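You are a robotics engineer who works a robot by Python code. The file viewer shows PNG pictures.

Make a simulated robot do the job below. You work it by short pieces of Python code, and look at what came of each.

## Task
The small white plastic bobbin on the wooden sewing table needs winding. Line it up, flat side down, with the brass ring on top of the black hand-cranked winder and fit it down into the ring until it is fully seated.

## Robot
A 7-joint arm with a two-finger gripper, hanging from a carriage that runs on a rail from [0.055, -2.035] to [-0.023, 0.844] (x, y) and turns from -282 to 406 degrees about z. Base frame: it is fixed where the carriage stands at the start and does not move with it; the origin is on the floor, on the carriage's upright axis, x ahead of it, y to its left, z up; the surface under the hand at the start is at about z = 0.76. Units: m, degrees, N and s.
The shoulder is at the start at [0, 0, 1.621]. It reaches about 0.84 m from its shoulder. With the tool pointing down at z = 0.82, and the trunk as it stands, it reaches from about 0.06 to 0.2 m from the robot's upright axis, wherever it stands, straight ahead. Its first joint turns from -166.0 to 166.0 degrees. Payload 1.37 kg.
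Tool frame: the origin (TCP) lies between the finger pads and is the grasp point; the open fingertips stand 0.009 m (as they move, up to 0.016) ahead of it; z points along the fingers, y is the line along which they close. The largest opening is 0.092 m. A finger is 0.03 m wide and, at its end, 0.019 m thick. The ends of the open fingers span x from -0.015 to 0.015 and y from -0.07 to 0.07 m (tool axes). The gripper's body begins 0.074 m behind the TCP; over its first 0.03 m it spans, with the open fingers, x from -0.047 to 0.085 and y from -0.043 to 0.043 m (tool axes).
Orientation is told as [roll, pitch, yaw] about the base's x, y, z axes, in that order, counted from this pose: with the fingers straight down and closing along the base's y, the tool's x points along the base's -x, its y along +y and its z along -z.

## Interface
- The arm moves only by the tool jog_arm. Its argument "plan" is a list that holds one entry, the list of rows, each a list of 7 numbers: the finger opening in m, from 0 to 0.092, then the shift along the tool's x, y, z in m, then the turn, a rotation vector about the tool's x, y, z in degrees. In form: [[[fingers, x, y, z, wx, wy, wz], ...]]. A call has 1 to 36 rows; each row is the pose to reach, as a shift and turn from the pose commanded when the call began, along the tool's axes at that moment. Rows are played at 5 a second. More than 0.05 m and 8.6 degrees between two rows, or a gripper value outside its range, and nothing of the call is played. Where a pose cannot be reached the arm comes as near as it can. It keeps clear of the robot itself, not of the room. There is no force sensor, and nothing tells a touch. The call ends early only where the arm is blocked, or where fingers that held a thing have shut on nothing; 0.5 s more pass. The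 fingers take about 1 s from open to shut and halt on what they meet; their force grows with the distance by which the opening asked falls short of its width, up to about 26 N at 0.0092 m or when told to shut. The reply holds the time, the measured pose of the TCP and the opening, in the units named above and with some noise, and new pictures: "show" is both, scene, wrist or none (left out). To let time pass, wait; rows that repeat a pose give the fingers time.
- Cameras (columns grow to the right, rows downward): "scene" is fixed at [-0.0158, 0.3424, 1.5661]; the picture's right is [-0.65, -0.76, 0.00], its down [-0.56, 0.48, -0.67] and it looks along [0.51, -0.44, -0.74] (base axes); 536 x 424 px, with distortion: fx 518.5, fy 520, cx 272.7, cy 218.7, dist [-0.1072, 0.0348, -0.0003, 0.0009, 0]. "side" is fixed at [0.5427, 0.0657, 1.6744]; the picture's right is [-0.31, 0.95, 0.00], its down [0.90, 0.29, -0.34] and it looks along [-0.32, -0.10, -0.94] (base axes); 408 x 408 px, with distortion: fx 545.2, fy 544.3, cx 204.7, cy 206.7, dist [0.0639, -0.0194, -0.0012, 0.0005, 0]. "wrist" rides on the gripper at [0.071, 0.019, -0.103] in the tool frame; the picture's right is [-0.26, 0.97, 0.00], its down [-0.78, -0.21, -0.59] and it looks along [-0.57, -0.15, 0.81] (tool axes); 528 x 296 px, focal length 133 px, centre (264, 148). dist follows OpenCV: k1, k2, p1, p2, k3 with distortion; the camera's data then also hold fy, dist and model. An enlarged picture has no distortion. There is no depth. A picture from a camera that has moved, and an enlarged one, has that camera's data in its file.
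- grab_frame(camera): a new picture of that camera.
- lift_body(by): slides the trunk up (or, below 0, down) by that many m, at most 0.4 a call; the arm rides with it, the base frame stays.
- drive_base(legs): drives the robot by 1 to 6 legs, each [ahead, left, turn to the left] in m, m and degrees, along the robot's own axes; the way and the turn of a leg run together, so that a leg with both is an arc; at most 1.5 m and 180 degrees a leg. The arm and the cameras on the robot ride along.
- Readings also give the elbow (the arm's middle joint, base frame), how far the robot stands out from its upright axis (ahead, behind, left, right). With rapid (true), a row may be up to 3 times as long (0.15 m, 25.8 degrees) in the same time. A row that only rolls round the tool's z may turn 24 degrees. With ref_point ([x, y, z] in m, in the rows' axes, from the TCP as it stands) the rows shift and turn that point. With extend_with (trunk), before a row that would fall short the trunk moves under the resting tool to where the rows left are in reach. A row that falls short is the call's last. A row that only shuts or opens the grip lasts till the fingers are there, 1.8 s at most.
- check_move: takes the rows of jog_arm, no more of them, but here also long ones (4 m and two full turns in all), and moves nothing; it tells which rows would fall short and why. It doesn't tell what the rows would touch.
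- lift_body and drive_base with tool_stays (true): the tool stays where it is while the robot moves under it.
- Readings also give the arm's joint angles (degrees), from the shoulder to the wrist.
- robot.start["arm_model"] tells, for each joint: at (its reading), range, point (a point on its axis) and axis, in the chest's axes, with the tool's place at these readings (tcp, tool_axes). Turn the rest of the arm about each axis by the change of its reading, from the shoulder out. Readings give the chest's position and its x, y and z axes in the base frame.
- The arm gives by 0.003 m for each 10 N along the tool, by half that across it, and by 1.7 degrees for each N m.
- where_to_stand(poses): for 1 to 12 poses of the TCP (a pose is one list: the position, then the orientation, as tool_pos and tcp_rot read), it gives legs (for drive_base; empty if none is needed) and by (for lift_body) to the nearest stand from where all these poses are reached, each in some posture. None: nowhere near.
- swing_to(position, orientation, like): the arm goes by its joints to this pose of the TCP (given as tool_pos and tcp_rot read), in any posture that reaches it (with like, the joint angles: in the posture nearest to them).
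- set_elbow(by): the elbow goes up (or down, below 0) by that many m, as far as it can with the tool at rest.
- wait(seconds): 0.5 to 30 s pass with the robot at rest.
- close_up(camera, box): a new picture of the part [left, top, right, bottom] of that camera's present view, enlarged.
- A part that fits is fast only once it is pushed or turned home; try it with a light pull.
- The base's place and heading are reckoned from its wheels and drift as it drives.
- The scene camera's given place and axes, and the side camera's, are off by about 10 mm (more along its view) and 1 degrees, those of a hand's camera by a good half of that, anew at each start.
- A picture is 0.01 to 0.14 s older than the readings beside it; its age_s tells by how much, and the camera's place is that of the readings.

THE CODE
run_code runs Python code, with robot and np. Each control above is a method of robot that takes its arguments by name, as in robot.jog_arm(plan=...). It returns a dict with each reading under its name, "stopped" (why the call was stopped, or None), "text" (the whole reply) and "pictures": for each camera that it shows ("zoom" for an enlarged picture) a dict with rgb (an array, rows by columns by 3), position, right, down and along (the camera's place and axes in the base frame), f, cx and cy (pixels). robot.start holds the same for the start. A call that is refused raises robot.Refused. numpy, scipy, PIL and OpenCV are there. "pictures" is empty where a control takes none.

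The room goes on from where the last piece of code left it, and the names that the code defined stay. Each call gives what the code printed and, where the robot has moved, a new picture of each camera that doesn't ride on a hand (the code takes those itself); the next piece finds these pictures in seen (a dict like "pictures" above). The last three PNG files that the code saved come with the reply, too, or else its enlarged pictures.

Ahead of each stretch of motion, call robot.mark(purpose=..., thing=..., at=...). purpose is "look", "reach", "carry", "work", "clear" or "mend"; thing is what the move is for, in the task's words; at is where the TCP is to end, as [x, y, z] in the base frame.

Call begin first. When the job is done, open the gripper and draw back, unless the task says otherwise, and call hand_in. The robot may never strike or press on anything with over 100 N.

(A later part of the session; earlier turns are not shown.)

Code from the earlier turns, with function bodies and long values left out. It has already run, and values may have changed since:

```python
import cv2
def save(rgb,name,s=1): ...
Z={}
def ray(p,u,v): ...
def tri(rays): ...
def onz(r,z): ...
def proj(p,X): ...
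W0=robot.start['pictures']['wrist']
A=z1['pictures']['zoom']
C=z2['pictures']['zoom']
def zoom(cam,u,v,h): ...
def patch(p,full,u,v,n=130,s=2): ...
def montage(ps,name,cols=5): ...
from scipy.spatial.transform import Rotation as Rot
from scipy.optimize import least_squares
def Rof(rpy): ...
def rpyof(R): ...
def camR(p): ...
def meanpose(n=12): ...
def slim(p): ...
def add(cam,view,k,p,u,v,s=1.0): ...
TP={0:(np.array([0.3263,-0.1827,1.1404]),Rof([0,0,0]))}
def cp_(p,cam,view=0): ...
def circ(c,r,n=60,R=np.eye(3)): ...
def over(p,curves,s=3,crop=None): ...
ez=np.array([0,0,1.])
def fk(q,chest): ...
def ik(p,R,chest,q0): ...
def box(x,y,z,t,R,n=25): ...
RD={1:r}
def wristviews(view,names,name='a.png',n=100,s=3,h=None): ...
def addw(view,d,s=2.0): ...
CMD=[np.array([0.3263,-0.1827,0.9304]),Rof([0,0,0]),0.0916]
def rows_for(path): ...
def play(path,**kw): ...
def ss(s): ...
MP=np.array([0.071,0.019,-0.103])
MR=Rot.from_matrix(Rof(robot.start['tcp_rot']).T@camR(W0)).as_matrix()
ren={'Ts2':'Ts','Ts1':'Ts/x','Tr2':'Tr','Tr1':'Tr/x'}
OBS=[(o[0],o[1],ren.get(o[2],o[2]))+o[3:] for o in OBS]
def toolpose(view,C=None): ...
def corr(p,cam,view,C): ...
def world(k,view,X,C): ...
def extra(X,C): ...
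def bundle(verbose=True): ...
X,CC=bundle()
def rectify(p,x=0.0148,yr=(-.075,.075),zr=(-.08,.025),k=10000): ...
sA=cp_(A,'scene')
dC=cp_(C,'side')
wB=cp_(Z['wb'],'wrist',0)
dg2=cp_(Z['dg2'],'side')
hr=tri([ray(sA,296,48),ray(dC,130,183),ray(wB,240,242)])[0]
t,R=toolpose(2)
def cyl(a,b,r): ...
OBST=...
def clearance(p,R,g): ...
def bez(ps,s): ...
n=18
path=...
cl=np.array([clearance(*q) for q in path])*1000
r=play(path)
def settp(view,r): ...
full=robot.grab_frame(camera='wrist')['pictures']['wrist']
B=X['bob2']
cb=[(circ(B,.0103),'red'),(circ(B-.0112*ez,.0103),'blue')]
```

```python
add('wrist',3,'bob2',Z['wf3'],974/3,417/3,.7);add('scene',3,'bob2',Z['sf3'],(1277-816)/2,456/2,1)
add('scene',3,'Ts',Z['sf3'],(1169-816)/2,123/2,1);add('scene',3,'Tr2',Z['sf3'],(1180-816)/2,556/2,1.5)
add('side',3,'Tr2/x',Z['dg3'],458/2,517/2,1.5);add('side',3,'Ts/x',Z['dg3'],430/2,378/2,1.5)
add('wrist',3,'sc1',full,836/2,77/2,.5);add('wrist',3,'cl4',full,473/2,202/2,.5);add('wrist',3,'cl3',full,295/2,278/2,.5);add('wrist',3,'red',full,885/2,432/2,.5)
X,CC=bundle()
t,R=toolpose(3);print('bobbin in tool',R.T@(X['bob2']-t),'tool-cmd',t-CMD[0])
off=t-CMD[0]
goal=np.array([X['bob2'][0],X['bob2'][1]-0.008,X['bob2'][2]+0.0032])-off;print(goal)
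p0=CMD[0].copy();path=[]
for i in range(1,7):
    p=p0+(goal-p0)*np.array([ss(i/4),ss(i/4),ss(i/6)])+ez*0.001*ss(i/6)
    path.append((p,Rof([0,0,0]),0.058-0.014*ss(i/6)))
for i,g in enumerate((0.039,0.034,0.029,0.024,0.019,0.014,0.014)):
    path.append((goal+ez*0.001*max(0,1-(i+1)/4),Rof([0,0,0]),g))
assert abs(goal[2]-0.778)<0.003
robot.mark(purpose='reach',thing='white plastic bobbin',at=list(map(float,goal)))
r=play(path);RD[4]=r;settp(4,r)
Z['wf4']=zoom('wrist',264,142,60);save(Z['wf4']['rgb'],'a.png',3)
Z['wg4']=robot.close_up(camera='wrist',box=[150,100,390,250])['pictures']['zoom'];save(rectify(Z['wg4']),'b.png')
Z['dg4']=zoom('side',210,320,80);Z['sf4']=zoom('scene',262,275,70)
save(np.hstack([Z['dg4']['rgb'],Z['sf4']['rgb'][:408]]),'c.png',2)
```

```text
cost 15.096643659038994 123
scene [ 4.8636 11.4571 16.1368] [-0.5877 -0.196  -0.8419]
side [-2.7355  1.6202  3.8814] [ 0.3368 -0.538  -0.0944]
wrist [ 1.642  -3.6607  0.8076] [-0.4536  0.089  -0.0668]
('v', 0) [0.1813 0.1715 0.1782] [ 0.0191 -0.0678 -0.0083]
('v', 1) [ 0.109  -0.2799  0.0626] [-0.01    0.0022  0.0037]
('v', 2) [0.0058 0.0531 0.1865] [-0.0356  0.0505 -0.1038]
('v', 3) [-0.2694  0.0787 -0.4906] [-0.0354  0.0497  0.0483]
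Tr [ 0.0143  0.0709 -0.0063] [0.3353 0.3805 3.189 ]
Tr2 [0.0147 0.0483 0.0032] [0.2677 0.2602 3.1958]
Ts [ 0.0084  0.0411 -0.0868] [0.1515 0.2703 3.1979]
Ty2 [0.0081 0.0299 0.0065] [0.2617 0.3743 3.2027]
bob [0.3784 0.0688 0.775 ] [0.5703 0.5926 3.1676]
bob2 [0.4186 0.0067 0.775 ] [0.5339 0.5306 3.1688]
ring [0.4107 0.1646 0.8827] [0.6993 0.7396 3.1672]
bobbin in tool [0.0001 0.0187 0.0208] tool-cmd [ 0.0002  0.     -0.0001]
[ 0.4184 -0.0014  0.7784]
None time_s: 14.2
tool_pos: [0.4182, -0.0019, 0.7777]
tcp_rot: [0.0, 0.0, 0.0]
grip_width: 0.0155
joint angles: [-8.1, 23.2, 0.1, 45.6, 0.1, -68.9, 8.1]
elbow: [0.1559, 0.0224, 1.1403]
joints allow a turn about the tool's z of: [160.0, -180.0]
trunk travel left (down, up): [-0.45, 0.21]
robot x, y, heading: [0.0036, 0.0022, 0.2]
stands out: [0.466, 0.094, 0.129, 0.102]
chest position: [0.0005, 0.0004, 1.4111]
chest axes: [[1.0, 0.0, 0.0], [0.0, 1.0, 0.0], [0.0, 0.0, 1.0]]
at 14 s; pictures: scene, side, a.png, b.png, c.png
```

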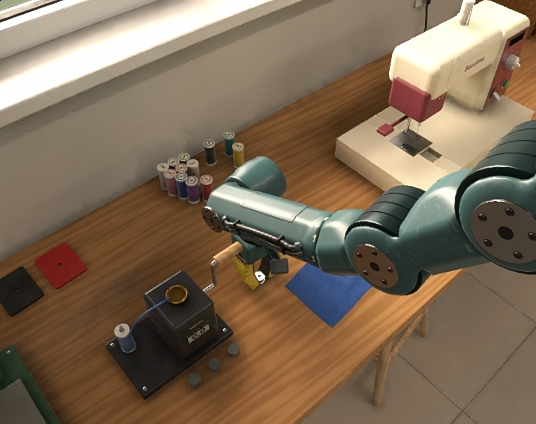

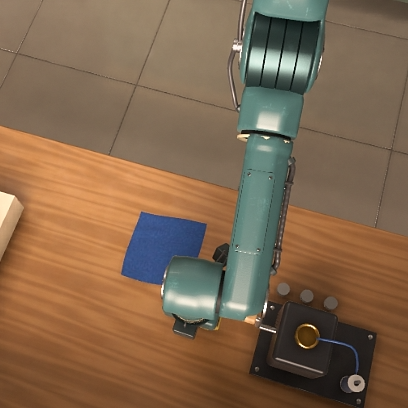

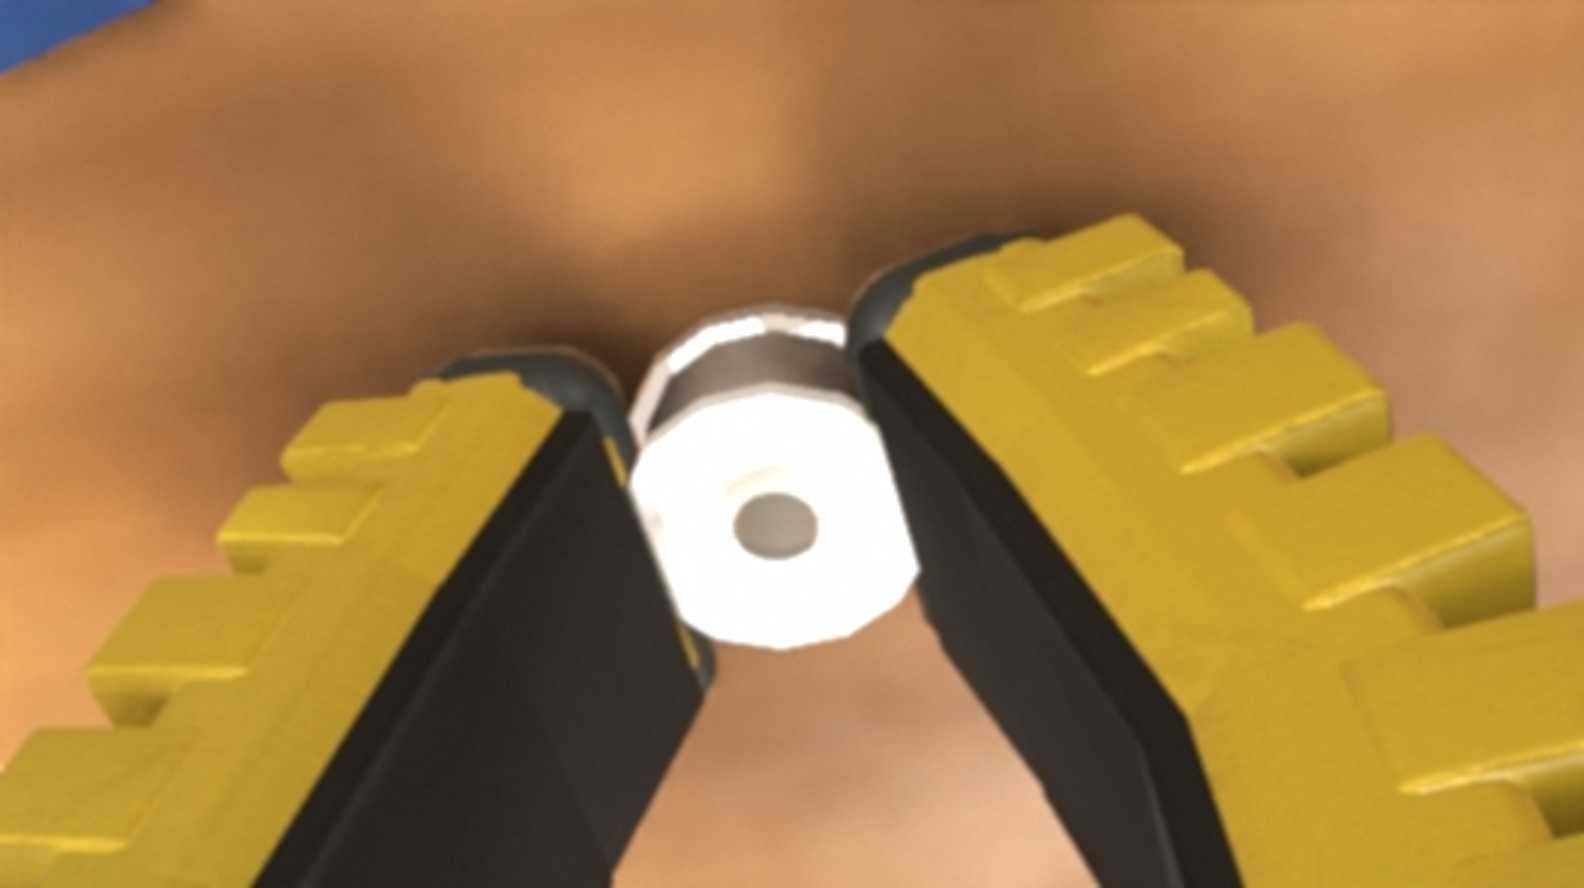

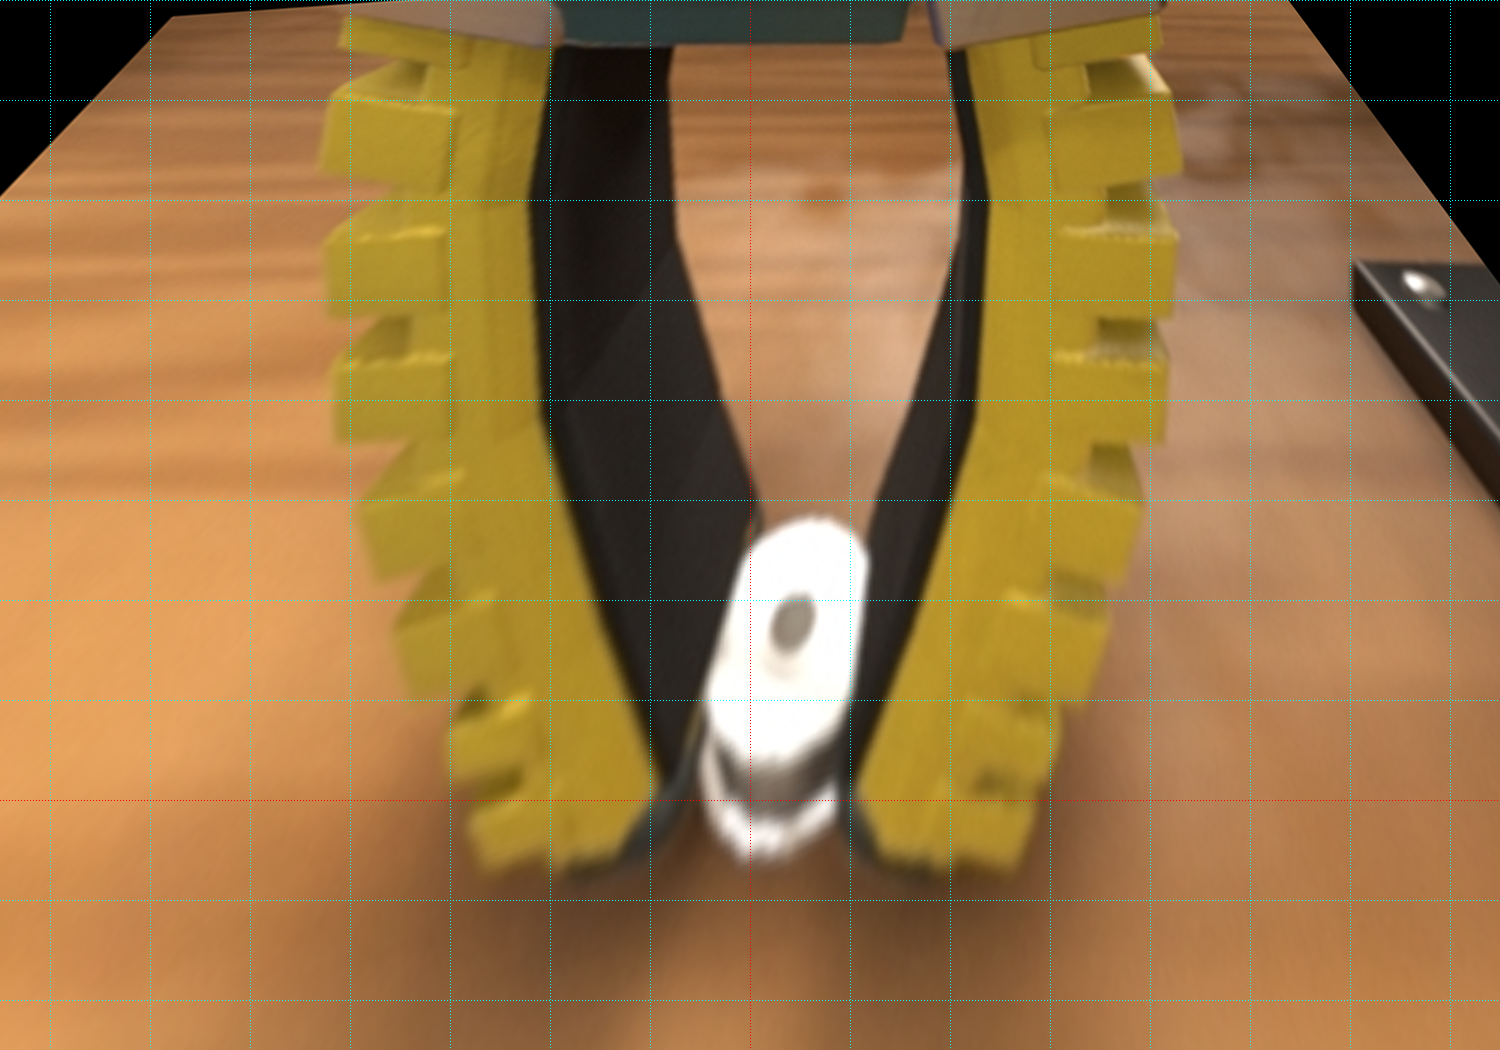

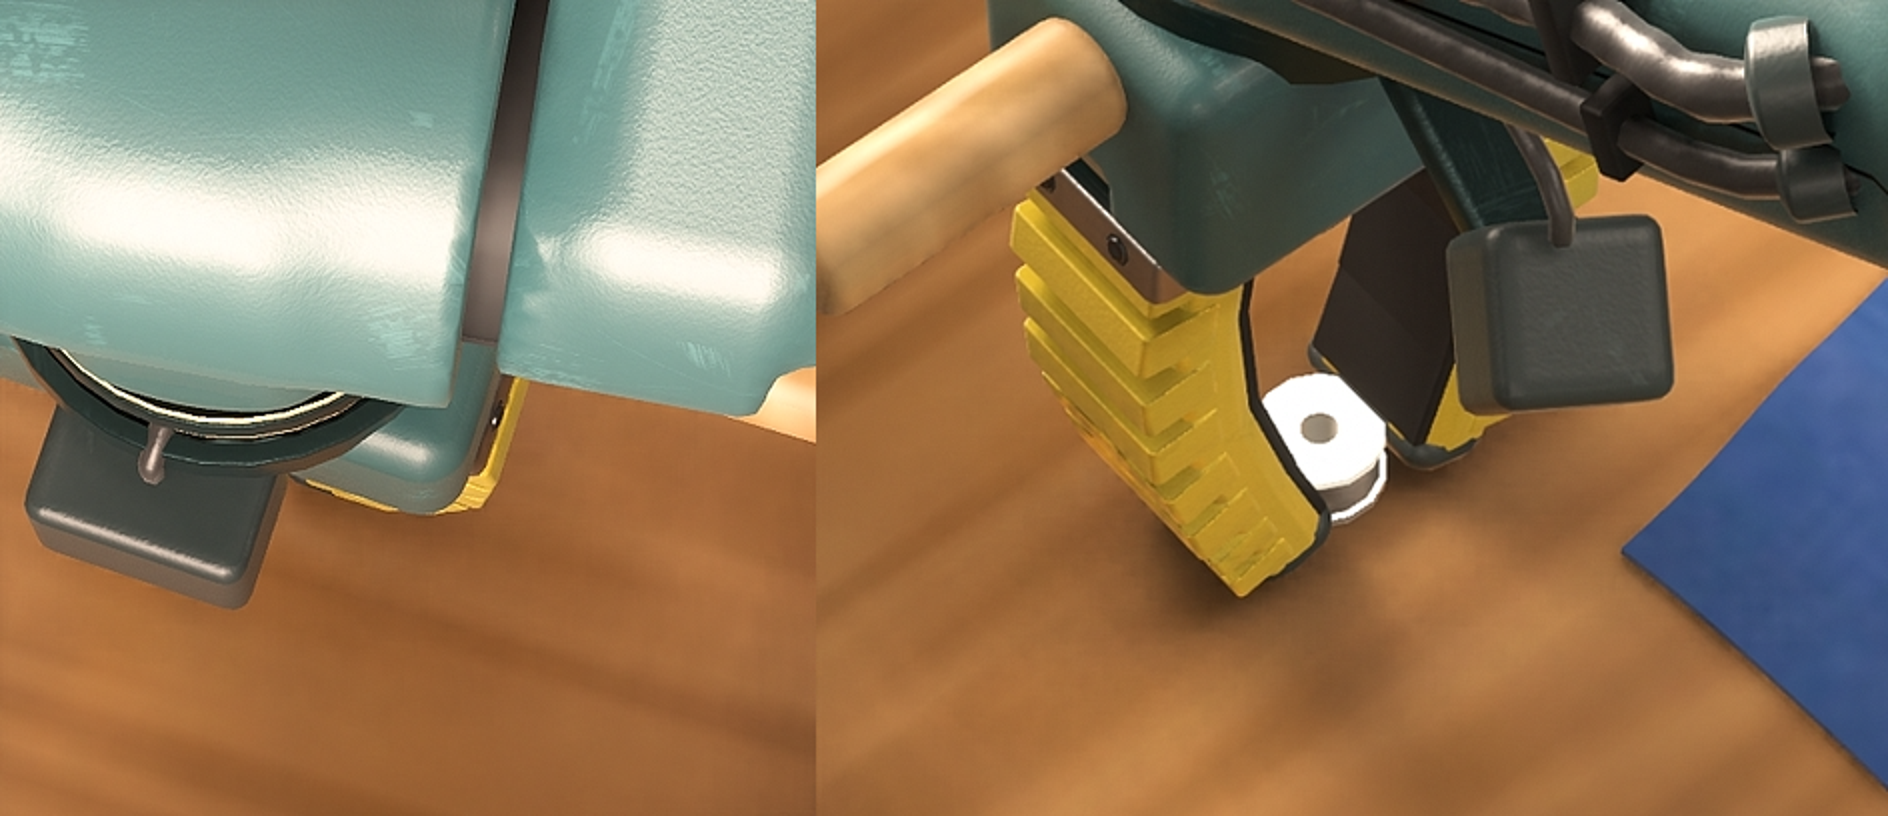

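```python
add('wrist',4,'bob4',Z['wf4'],776/3,525/3,.7);add('scene',4,'bob4',Z['sf4'],(1318-816)/2,428/2,.7)
full=wristviews(4,['sc1','cl3','cl4','red'],n=150,s=2)
Z['sb4']=zoom('scene',261,277,36)
b4=tri([ray(cp_(Z['wf4'],'wrist',4),776/3,525/3),ray(cp_(Z['sf4'],'scene'),(1318-816)/2,428/2)]);print(b4)
t,R=toolpose(4);print(R.T@(b4[0]-t))
B=b4[0];cb=[(circ(B,.0103),'red'),(circ(B-.0112*ez,.0103),'blue')]
save(over(cp_(Z['wf4'],'wrist',4),cb,4,(150,50,380,260)),'b.png');save(over(cp_(Z['sb4'],'scene'),cb,3),'c.png')
```

```text
(array([ 0.4193, -0.002 ,  0.7736]), [np.float64(0.0001917493301900856), np.float64(0.00019174933018992972)])
[-0.001  -0.0004  0.0045]
at 14 s; pictures: a.png, b.png, c.png
```

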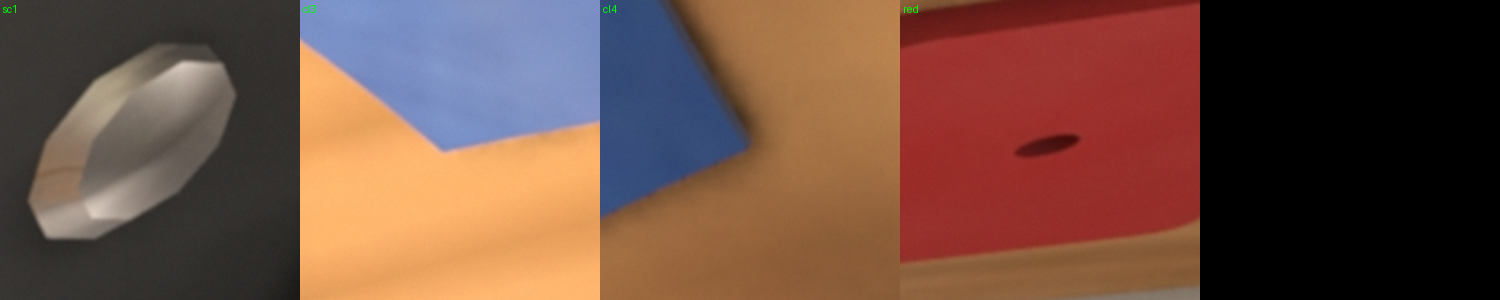

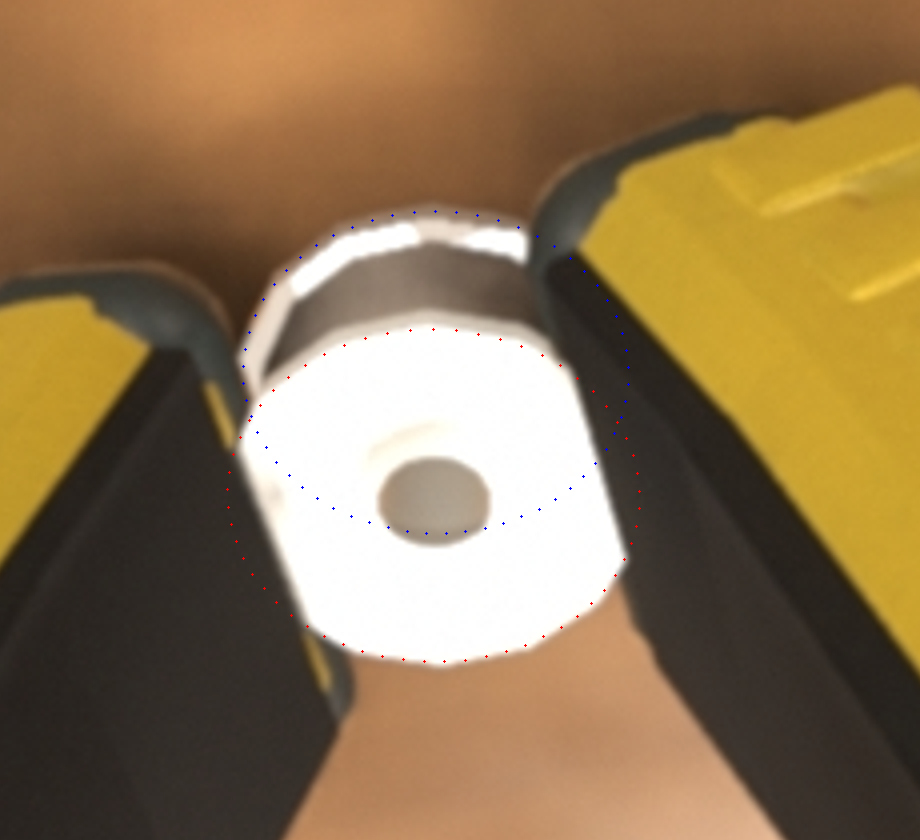

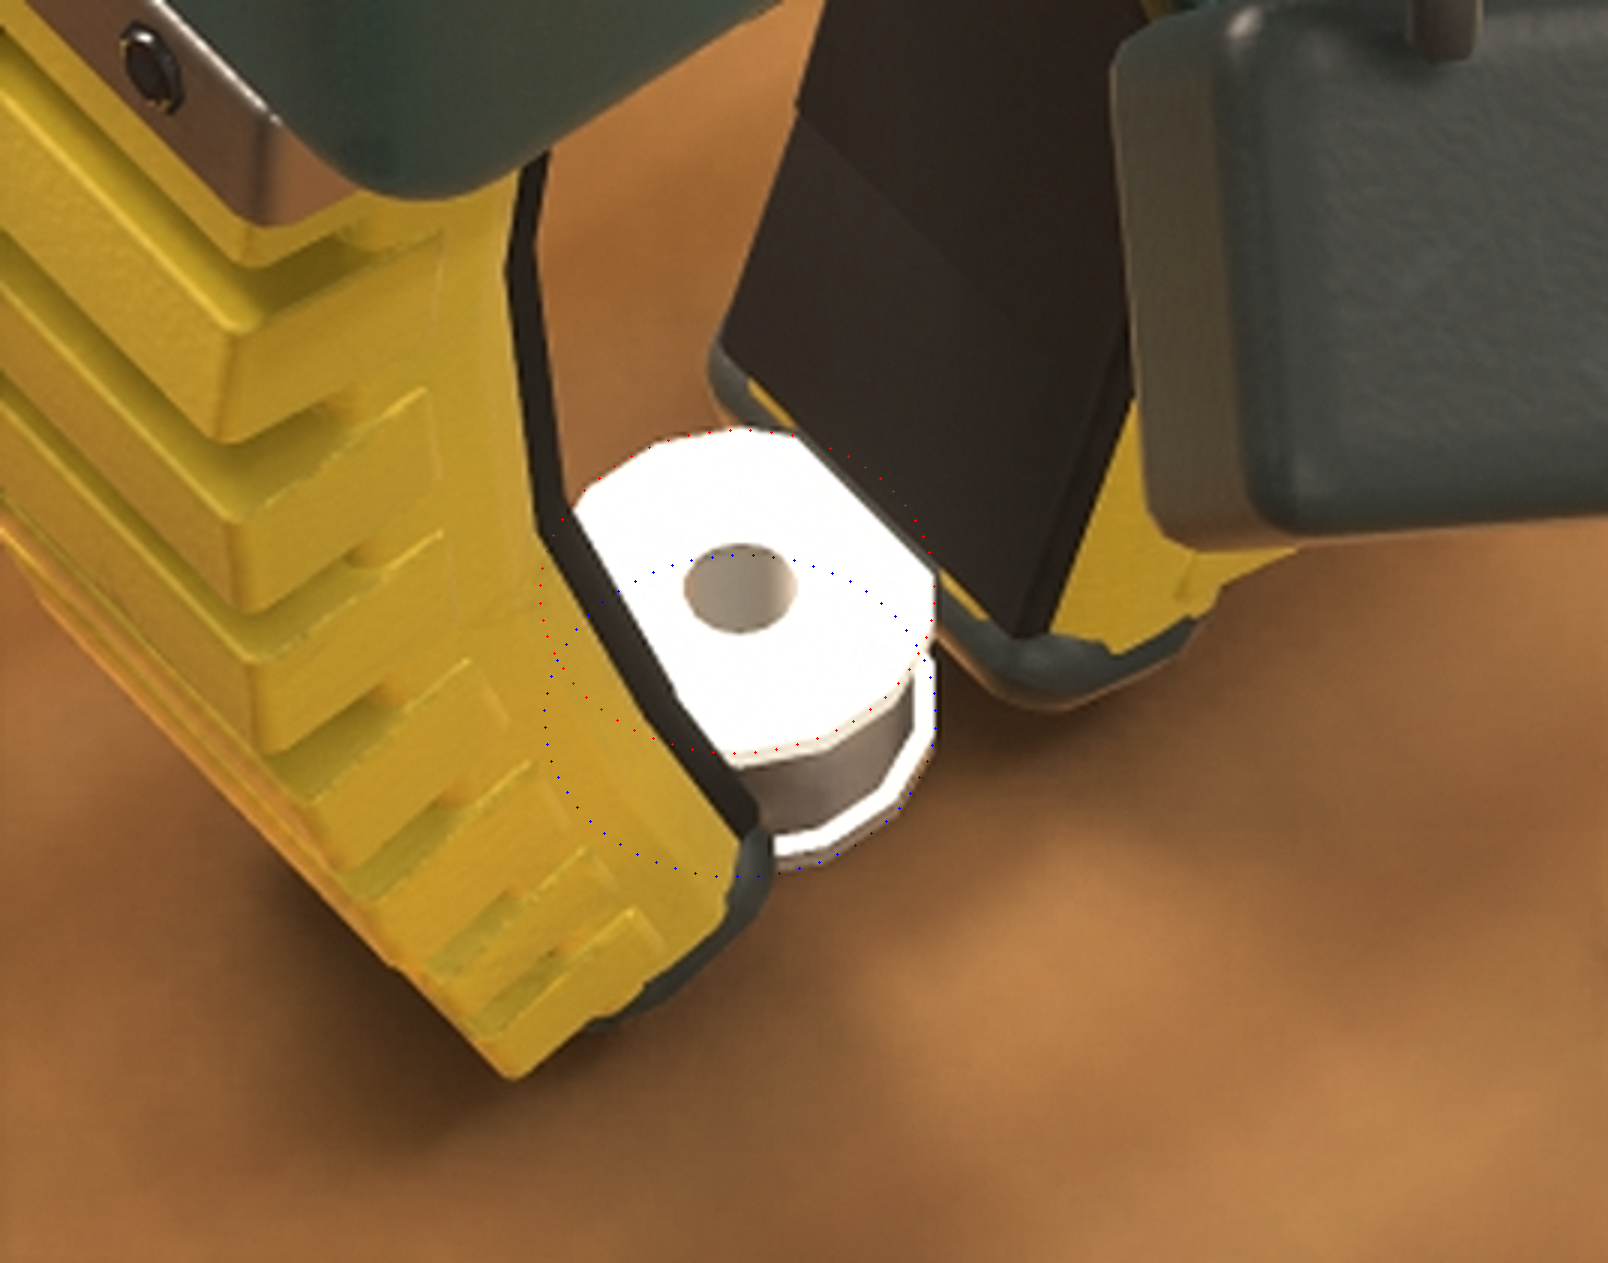

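```python
addw(4,{'sc1':(158,141),'cl3':(443,152),'cl4':(751,146),'red':(1047,146)})
add('scene',4,'Tr4',Z['sb4'],514/3,1080/3,2.5);add('wrist',4,'Tr4',Z['wf4'],1136/3,212/3,1.5);add('wrist',4,'Tr4/y',Z['wf4'],324/3,401/3,1.5)
_e2=extra
def extra(X,C): return _e2(X,C)+[(X['bob4'][2]-X['bob2'][2])/5e-4]
X,CC=bundle()
t,R=toolpose(4);BT=R.T@(X['bob4']-t);print('bobbin top in tool',BT)
robot.mark(purpose='carry',thing='white plastic bobbin',at=[0.4107,0.1646,0.892])
p0=CMD[0].copy();n=5
path=[(p0+np.array([0,-0.011*ss(i/n),0.024*ss(i/n)**.8]),Rof([0,0,0]),0.014) for i in range(1,n+1)]
print(np.array([clearance(*q) for q in path])*1000)
r=play(path);RD[5]=r;settp(5,r)
Z['wf5']=zoom('wrist',264,142,60)
def bobc(view):
    t,R=toolpose(view);B=t+R@BT;return [(circ(B,.0103),'red'),(circ(B-.0112*ez,.0103),'blue')]
save(over(cp_(Z['wf5'],'wrist',5),bobc(5),4,(150,50,380,260)),'b.png')
```

```text
cost 17.042179258268533 136
scene [ 4.8395 11.7467 16.1492] [-0.5734 -0.1938 -0.8636]
side [-2.5304  1.7327  3.9652] [ 0.3484 -0.5519 -0.1242]
wrist [ 1.5532 -3.6613  0.8148] [-0.4633  0.1275 -0.0813]
('v', 0) [0.1922 0.2047 0.1683] [-0.0008 -0.05   -0.0135]
('v', 1) [ 0.1    -0.2511  0.1149] [-0.0336  0.017  -0.001 ]
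('v', 2) [-0.0915  0.0684  0.1794] [-0.0383  0.0507 -0.0948]
('v', 3) [-0.3917  0.1389 -0.4446] [-0.0539  0.0627  0.0421]
('v', 4) [ 0.2184 -0.14   -0.0811] [ 0.0746 -0.0444  0.0072]
Tr [ 0.0143  0.0709 -0.0063] [0.3343 0.3712 3.1851]
Tr2 [0.0147 0.0483 0.0031] [0.2652 0.2526 3.1911]
Tr4 [0.0146 0.0267 0.0071] [0.4897 0.2416 3.2633]
Ts [ 0.0084  0.0411 -0.0867] [0.151  0.2663 3.1893]
Ty2 [0.0081 0.0298 0.0064] [0.2616 0.3615 3.1989]
bob [0.3782 0.0688 0.775 ] [0.4989 0.5176 3.1641]
bob2 [0.4185 0.0067 0.775 ] [0.4634 0.4589 3.1653]
bob4 [ 0.4185 -0.0017  0.7748] [0.5863 0.4889 3.1983]
ring [0.4105 0.1647 0.8827] [0.6245 0.6543 3.1658]
bobbin top in tool [0.     0.     0.0032]
[3.8376 6.5656 7.4829 6.8522 7.7986]
None time_s: 15.7
tool_pos: [0.4179, -0.0129, 0.8011]
tcp_rot: [0.0, 0.0, 0.0]
grip_width: 0.0155
joint angles: [-6.6, 18.3, 4.0, 53.0, 0.1, -75.3, 6.6]
elbow: [0.1348, 0.0164, 1.1316]
joints allow a turn about the tool's z of: [160.0, -170.0]
trunk travel left (down, up): [-0.45, 0.21]
robot x, y, heading: [0.0036, 0.0022, 0.2]
stands out: [0.464, 0.094, 0.129, 0.102]
chest position: [0.0005, 0.0004, 1.4111]
chest axes: [[1.0, 0.0, 0.0], [0.0, 1.0, 0.0], [0.0, 0.0, 1.0]]
at 16 s; pictures: scene, side, b.png
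```

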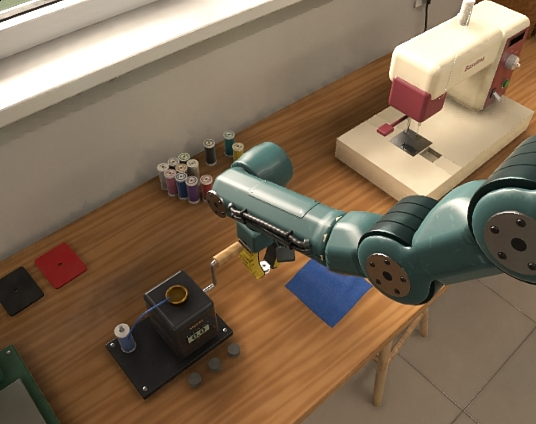

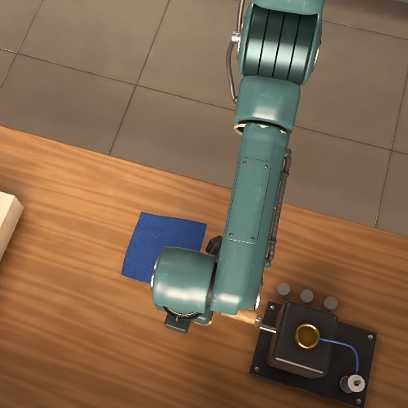

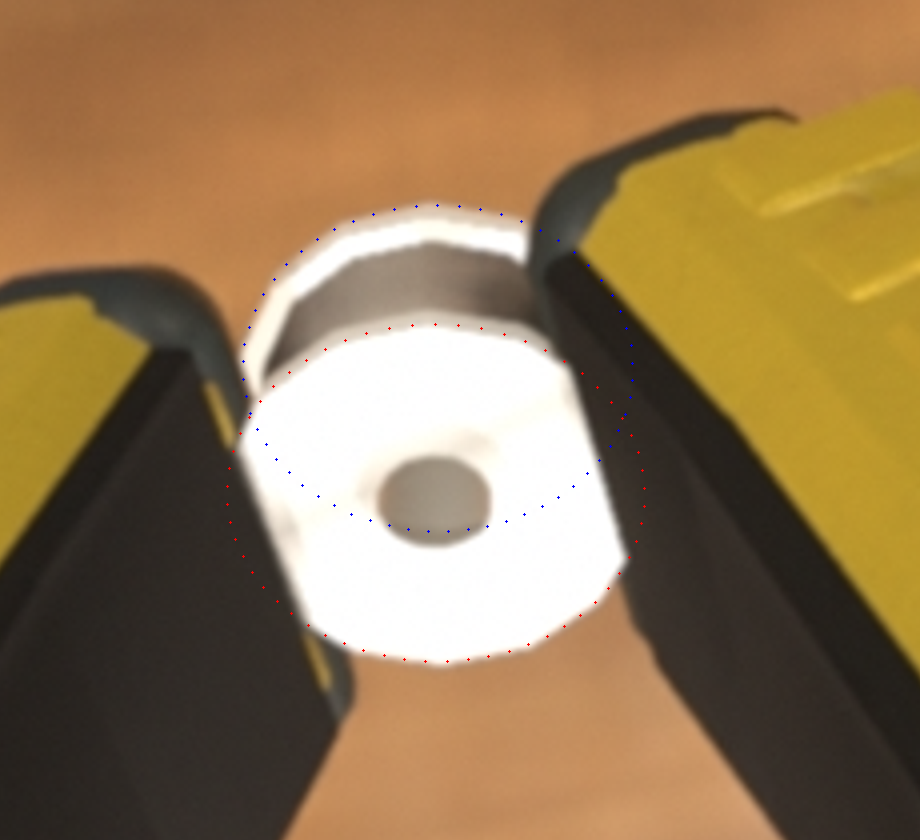

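```python
G=X['ring'].copy();n=24
ctl=[CMD[0],[0.4184,-0.022,0.95],[0.416,-0.015,0.985],[G[0],G[1],0.975],[G[0],G[1],0.907]]
path=[(bez(ctl,ss(i/n)),Rof([0,0,90*ss((i-6)/(n-8))]),0.014) for i in range(1,n+1)]
cl=np.array([clearance(*q) for q in path])*1000;print(cl);print(np.array([q[0] for q in path])[::2])
ck=robot.check_move(plan=[rows_for(path)])['text'];print(ck)
assert cl.min()>7 and 'every row' in ck
r=play(path);RD[6]=r;settp(6,r)
def ringc(G): return [(circ(G,.0172),'lime'),(circ(G-.0063*ez,.014),'cyan')]
Z['wf6']=zoom('wrist',264,135,60);save(over(cp_(Z['wf6'],'wrist',6),bobc(6)+ringc(G),3),'a.png')
Z['dg6']=zoom('side',307,340,60);Z['sf6']=zoom('scene',177,285,60)
save(np.hstack([Z['dg6']['rgb'],Z['sf6']['rgb'][:408]]),'b.png',2)
full=wristviews(6,['sc1','sc2','sc3','cl4','g1','g3','pin'],'c.png',n=150,s=2)
```

```text
[ 7.9309  6.8615  7.1166  7.7609  7.9585  7.3381 18.6718 18.3227 13.732
 20.2105 29.6287 35.9975 39.3237 39.765  37.5991 33.7987 35.3161 38.7725
 38.5406 30.6147 23.4062 17.5748 13.7257 12.3573]
[[ 0.4184 -0.0126  0.8053]
 [ 0.4184 -0.0138  0.8265]
 [ 0.4182 -0.0146  0.8605]
 [ 0.4178 -0.0116  0.8974]
 [ 0.417   0.0001  0.9293]
 [ 0.4158  0.0235  0.9511]
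 [ 0.4143  0.0577  0.9608]
 [ 0.4128  0.0963  0.9591]
 [ 0.4116  0.1304  0.9485]
 [ 0.4109  0.153   0.9332]
 [ 0.4106  0.1628  0.918 ]
 [ 0.4105  0.1646  0.9084]]
every row is in reach
Traceback (most recent call last):
  File "code22", line 6, in <module>
    assert cl.min()>7 and 'every row' in ck
           ^^^^^^^^^^^^^^^^^^^^^^^^^^^^^^^^
AssertionError
at 16 s; pictures: scene, side
```

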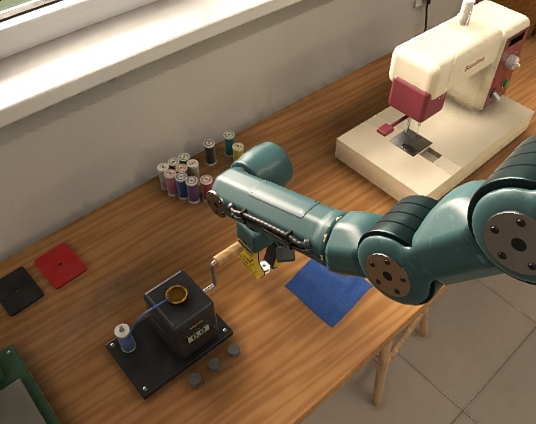

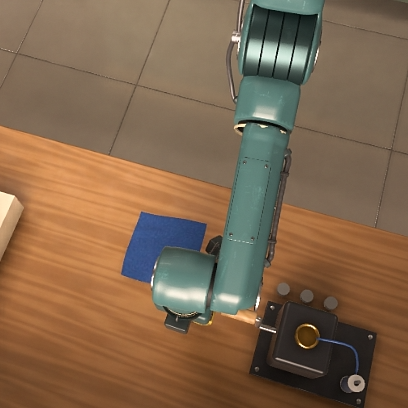

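```python
ctl=[CMD[0],[0.4184,-0.032,0.945],[0.416,-0.015,0.98],[G[0],G[1],0.97],[G[0],G[1],0.907]]
path=[(bez(ctl,ss(i/n)),Rof([0,0,90*ss((i-7)/(n-8))]),0.014) for i in range(1,n+1)]
cl=np.array([clearance(q[0],q[1],0.04) for q in path])*1000;print(cl)
ck=robot.check_move(plan=[rows_for(path)])['text'];print(ck)
assert cl.min()>7 and 'every row' in ck
r=play(path);RD[6]=r;settp(6,r)
def ringc(G): return [(circ(G,.0172),'lime'),(circ(G-.0063*ez,.014),'cyan')]
Z['wf6']=zoom('wrist',264,135,60);save(over(cp_(Z['wf6'],'wrist',6),bobc(6)+ringc(G),3),'a.png')
Z['dg6']=zoom('side',307,340,60);Z['sf6']=zoom('scene',177,285,60)
save(np.hstack([Z['dg6']['rgb'],Z['sf6']['rgb'][:408]]),'b.png',2)
full=wristviews(6,['sc1','sc2','sc3','cl4','g1','g3','pin'],'c.png',n=150,s=2)
```

```text
[ 8.1303  7.6821  8.6232 10.113  11.0977 11.0248 14.0032  9.8286  4.7097
 16.0576 25.3122 31.6225 35.0071 35.6224 33.741  29.9617 31.1783 35.7078
 36.6487 29.29   22.6006 17.1928 13.6252 12.3573]
every row is in reach
Traceback (most recent call last):
  File "code23", line 5, in <module>
    assert cl.min()>7 and 'every row' in ck
           ^^^^^^^^^^^^^^^^^^^^^^^^^^^^^^^^
AssertionError
at 16 s; pictures: scene, side
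```

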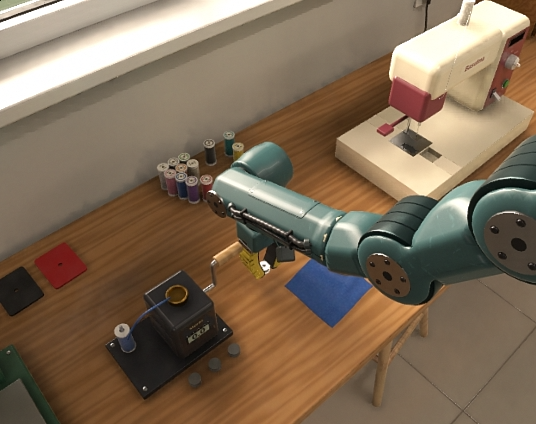

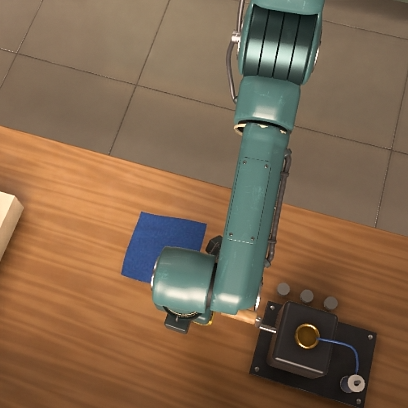

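```python
ctl=[CMD[0],[0.4184,-0.030,0.955],[0.416,-0.035,0.98],[G[0],G[1],0.965],[G[0],G[1],0.907]]
path=[(bez(ctl,ss(i/n)),Rof([0,0,90*ss((i-7)/(n-8))]),0.014) for i in range(1,n+1)]
cl=np.array([clearance(q[0],q[1],0.04) for q in path])*1000;print(cl)
ck=robot.check_move(plan=[rows_for(path)])['text'];print(ck)
assert cl.min()>7 and 'every row' in ck
r=play(path);RD[6]=r;settp(6,r)
def ringc(G): return [(circ(G,.0172),'lime'),(circ(G-.0063*ez,.014),'cyan')]
Z['wf6']=zoom('wrist',264,135,60);save(over(cp_(Z['wf6'],'wrist',6),bobc(6)+ringc(G),3),'a.png')
Z['dg6']=zoom('side',307,340,60);Z['sf6']=zoom('scene',177,285,60)
save(np.hstack([Z['dg6']['rgb'],Z['sf6']['rgb'][:408]]),'b.png',2)
full=wristviews(6,['sc1','sc2','sc3','cl4','g1','g3','pin'],'c.png',n=150,s=2)
```

```text
[ 8.0935  7.3914  8.5248 10.2071 11.6591 12.4593 16.3794 13.4133 10.5319
 19.0466 27.4826 32.8725 35.3361 35.124  32.5857 28.1439 28.0596 33.1164
 35.1291 28.129  21.8504 16.8223 13.5255 12.3573]
every row is in reach
None time_s: 20.7
tool_pos: [0.411, 0.1642, 0.9077]
tcp_rot: [-0.2, 0.0, 90.0]
grip_width: 0.0155
joint angles: [-29.7, 13.9, 15.8, 64.9, 0.0, -94.4, -60.3]
elbow: [0.1251, 0.0734, 1.1393]
joints allow a turn about the tool's z of: [230.0, -110.0]
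trunk travel left (down, up): [-0.45, 0.21]
robot x, y, heading: [0.0036, 0.0022, 0.2]
stands out: [0.456, 0.094, 0.261, 0.102]
chest position: [0.0005, 0.0005, 1.4111]
chest axes: [[1.0, 0.0, 0.0], [0.0, 1.0, 0.0001], [0.0, -0.0001, 1.0]]
at 21 s; pictures: scene, side, a.png, b.png, c.png
```

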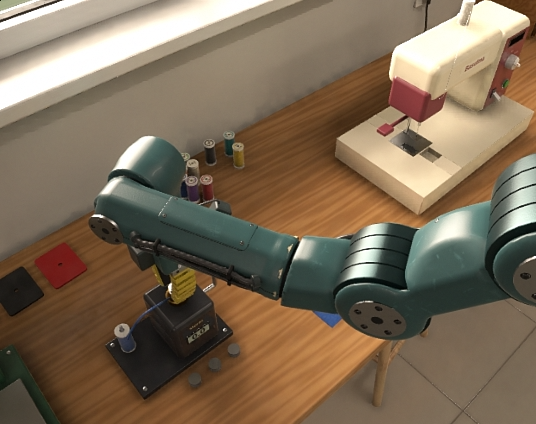

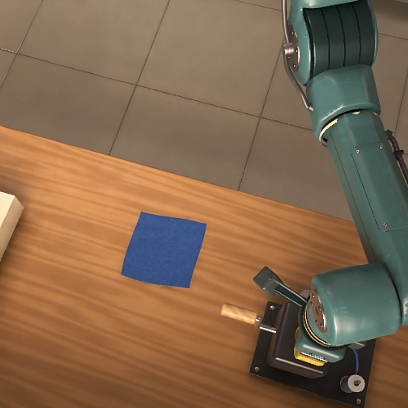

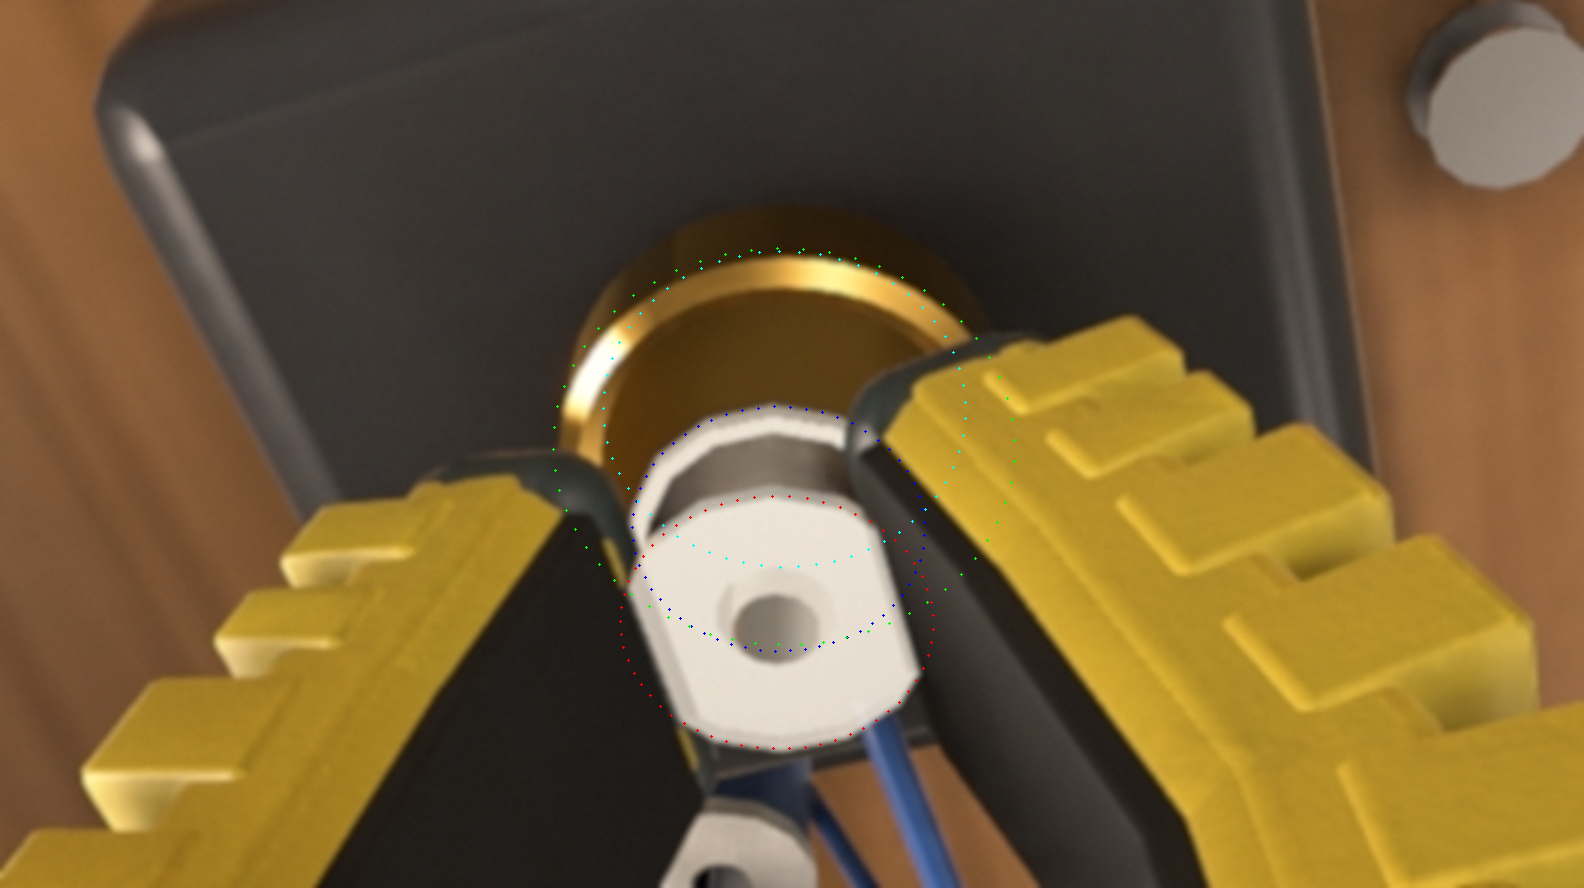

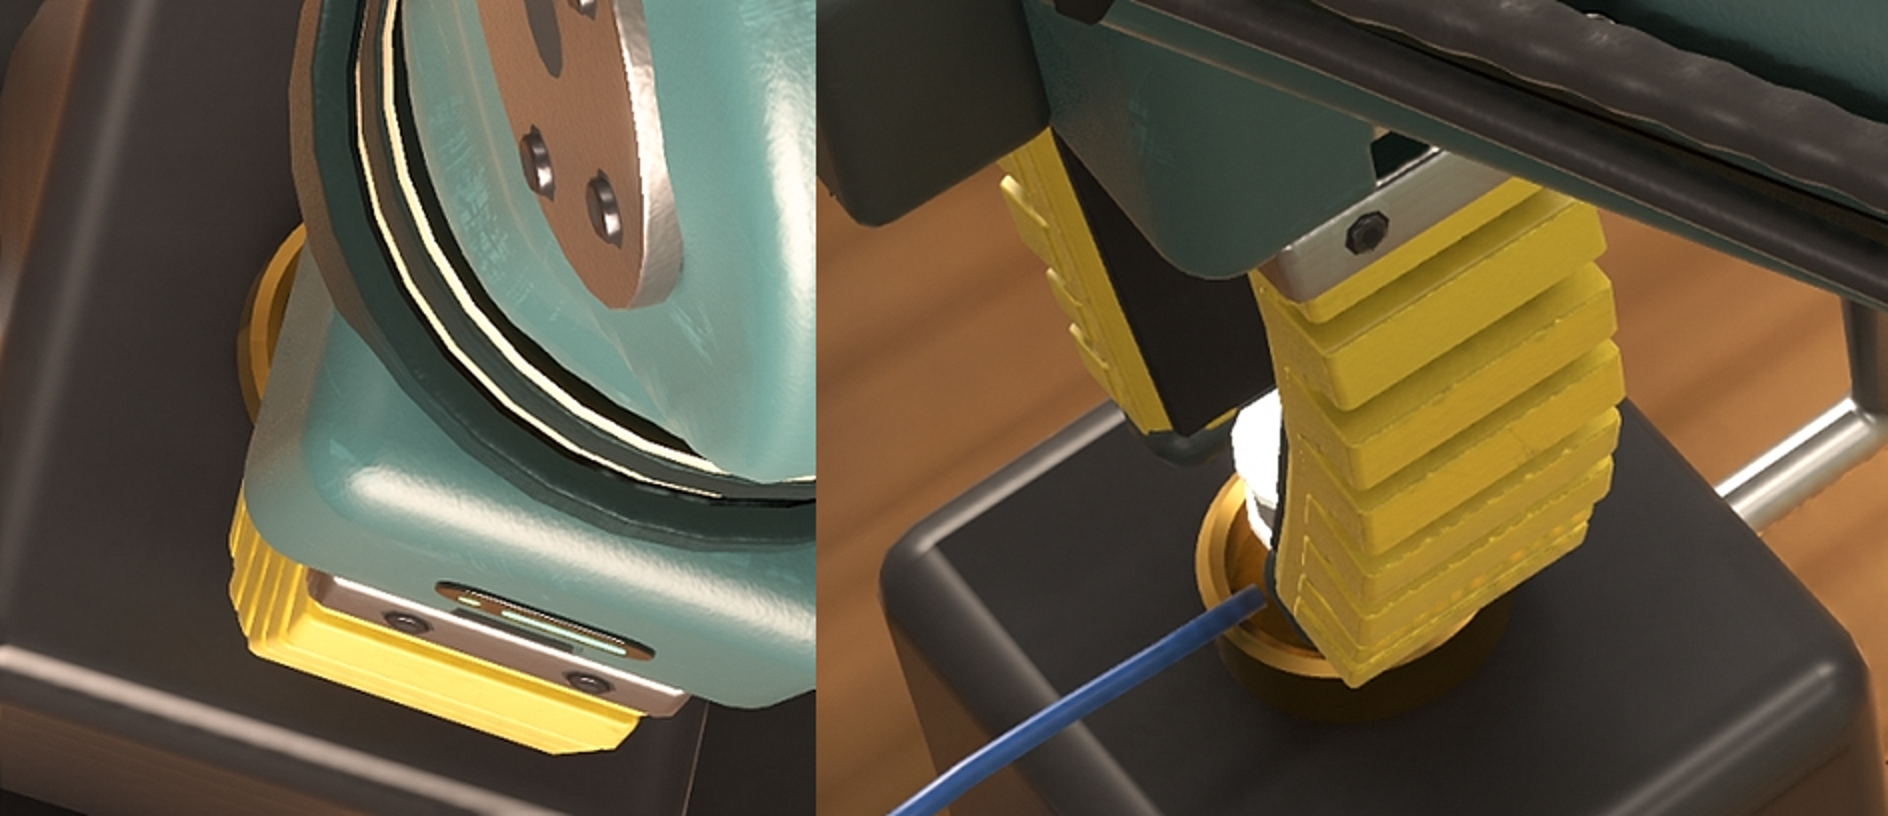

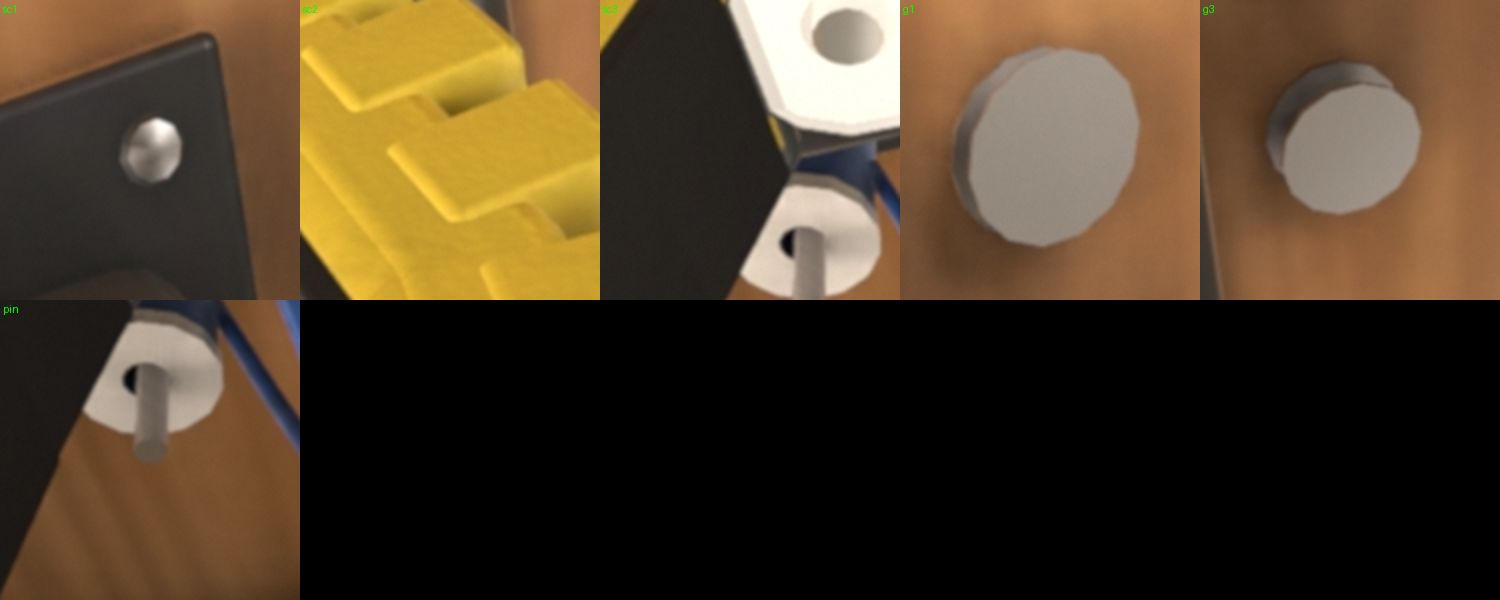

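```python
addw(6,{'sc1':(153,150),'g1':(1054,148),'g3':(1353,149),'pin':(151,450)})
add('scene',6,'Tr4/x',Z['sf6'],(1353-816)/2,688/2,1.5)
add('scene',6,'Ts4/x',Z['sf6'],(1370-816)/2,236/2,1);add('scene',4,'Ts4',Z['sb4'],147/3,74/3,2)
add('side',6,'Ts4/y',Z['dg6'],406/2,625/2,1.5);add('side',6,'Ts4/xy',Z['dg6'],589/2,686/2,1.5)
add('side',4,'Ts4/x',Z['dg4'],501/2,415/2,1.5)
X,CC=bundle()
t,R=toolpose(6);print('ring in tool',R.T@(X['ring']-t),'tool-cmd',t-CMD[0],rpyof(R))
t4,R4=toolpose(4);BT=R4.T@(X['bob4']-t4);print('BT',BT)
G=X['ring']
cg=[(circ(G,.0171),'red'),(circ(G-.0008*ez,.0139),'lime'),(circ(G-.006*ez,.0139),'cyan'),(circ(G-.009*ez,.0171),'blue')]
save(over(cp_(Z['sr'],'scene'),cg,4,(120,80,420,360)),'a.png')
save(over(cp_(Z['wf6'],'wrist',6),cg,5,(170,50,360,260)),'b.png')
save(over(cp_(Z['dr'],'side'),cg,4,(70,80,320,330)),'c.png')
```

```text
cost 17.84071088931932 153
scene [ 4.9715 11.766  15.9683] [-0.5709 -0.2044 -0.8787]
side [-2.4585  1.8769  3.7311] [ 0.359  -0.5592 -0.1395]
wrist [ 1.5343 -3.6544  0.8577] [-0.4739  0.1269 -0.0909]
('v', 0) [0.2436 0.1705 0.2239] [ 0.0115 -0.0351 -0.0016]
('v', 1) [ 0.0834 -0.2476  0.1575] [-0.0295  0.0209  0.0085]
('v', 2) [-0.127   0.0402  0.1646] [-0.0545  0.0617 -0.0863]
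('v', 3) [-0.4162  0.1865 -0.4303] [-0.0463  0.0733  0.0487]
('v', 4) [ 0.1717 -0.0486 -0.0548] [ 0.0563 -0.0582  0.0112]
('v', 6) [ 0.0719 -0.0805 -0.124 ] [ 0.0304 -0.0546 -0.0422]
Tr [ 0.0142  0.0709 -0.0063] [0.3304 0.3543 3.1824]
Tr2 [0.0147 0.0483 0.0031] [0.2606 0.2397 3.1859]
Tr4 [0.0146 0.0267 0.007 ] [0.2896 0.1924 3.1951]
Ts [ 0.0084  0.0411 -0.0867] [0.1499 0.2544 3.1861]
Ts4 [ 0.0083  0.0415 -0.0843] [0.183  0.2978 3.211 ]
Ty2 [0.0081 0.0299 0.0064] [0.2613 0.3502 3.1929]
bob [0.3782 0.0688 0.775 ] [0.4303 0.4261 3.1616]
bob2 [0.4185 0.0067 0.775 ] [0.4161 0.3936 3.1627]
bob4 [ 0.4185 -0.0017  0.7748] [0.551  0.4357 3.1953]
ring [0.4105 0.1647 0.8827] [0.4983 0.5171 3.1635]
ring in tool [-0.0003  0.0004  0.0245] tool-cmd [ 0.0003 -0.0003  0.0002] [-0.1546 -0.0304 89.9579]
BT [-0.     -0.      0.0032]
at 21 s; pictures: a.png, b.png, c.png
```

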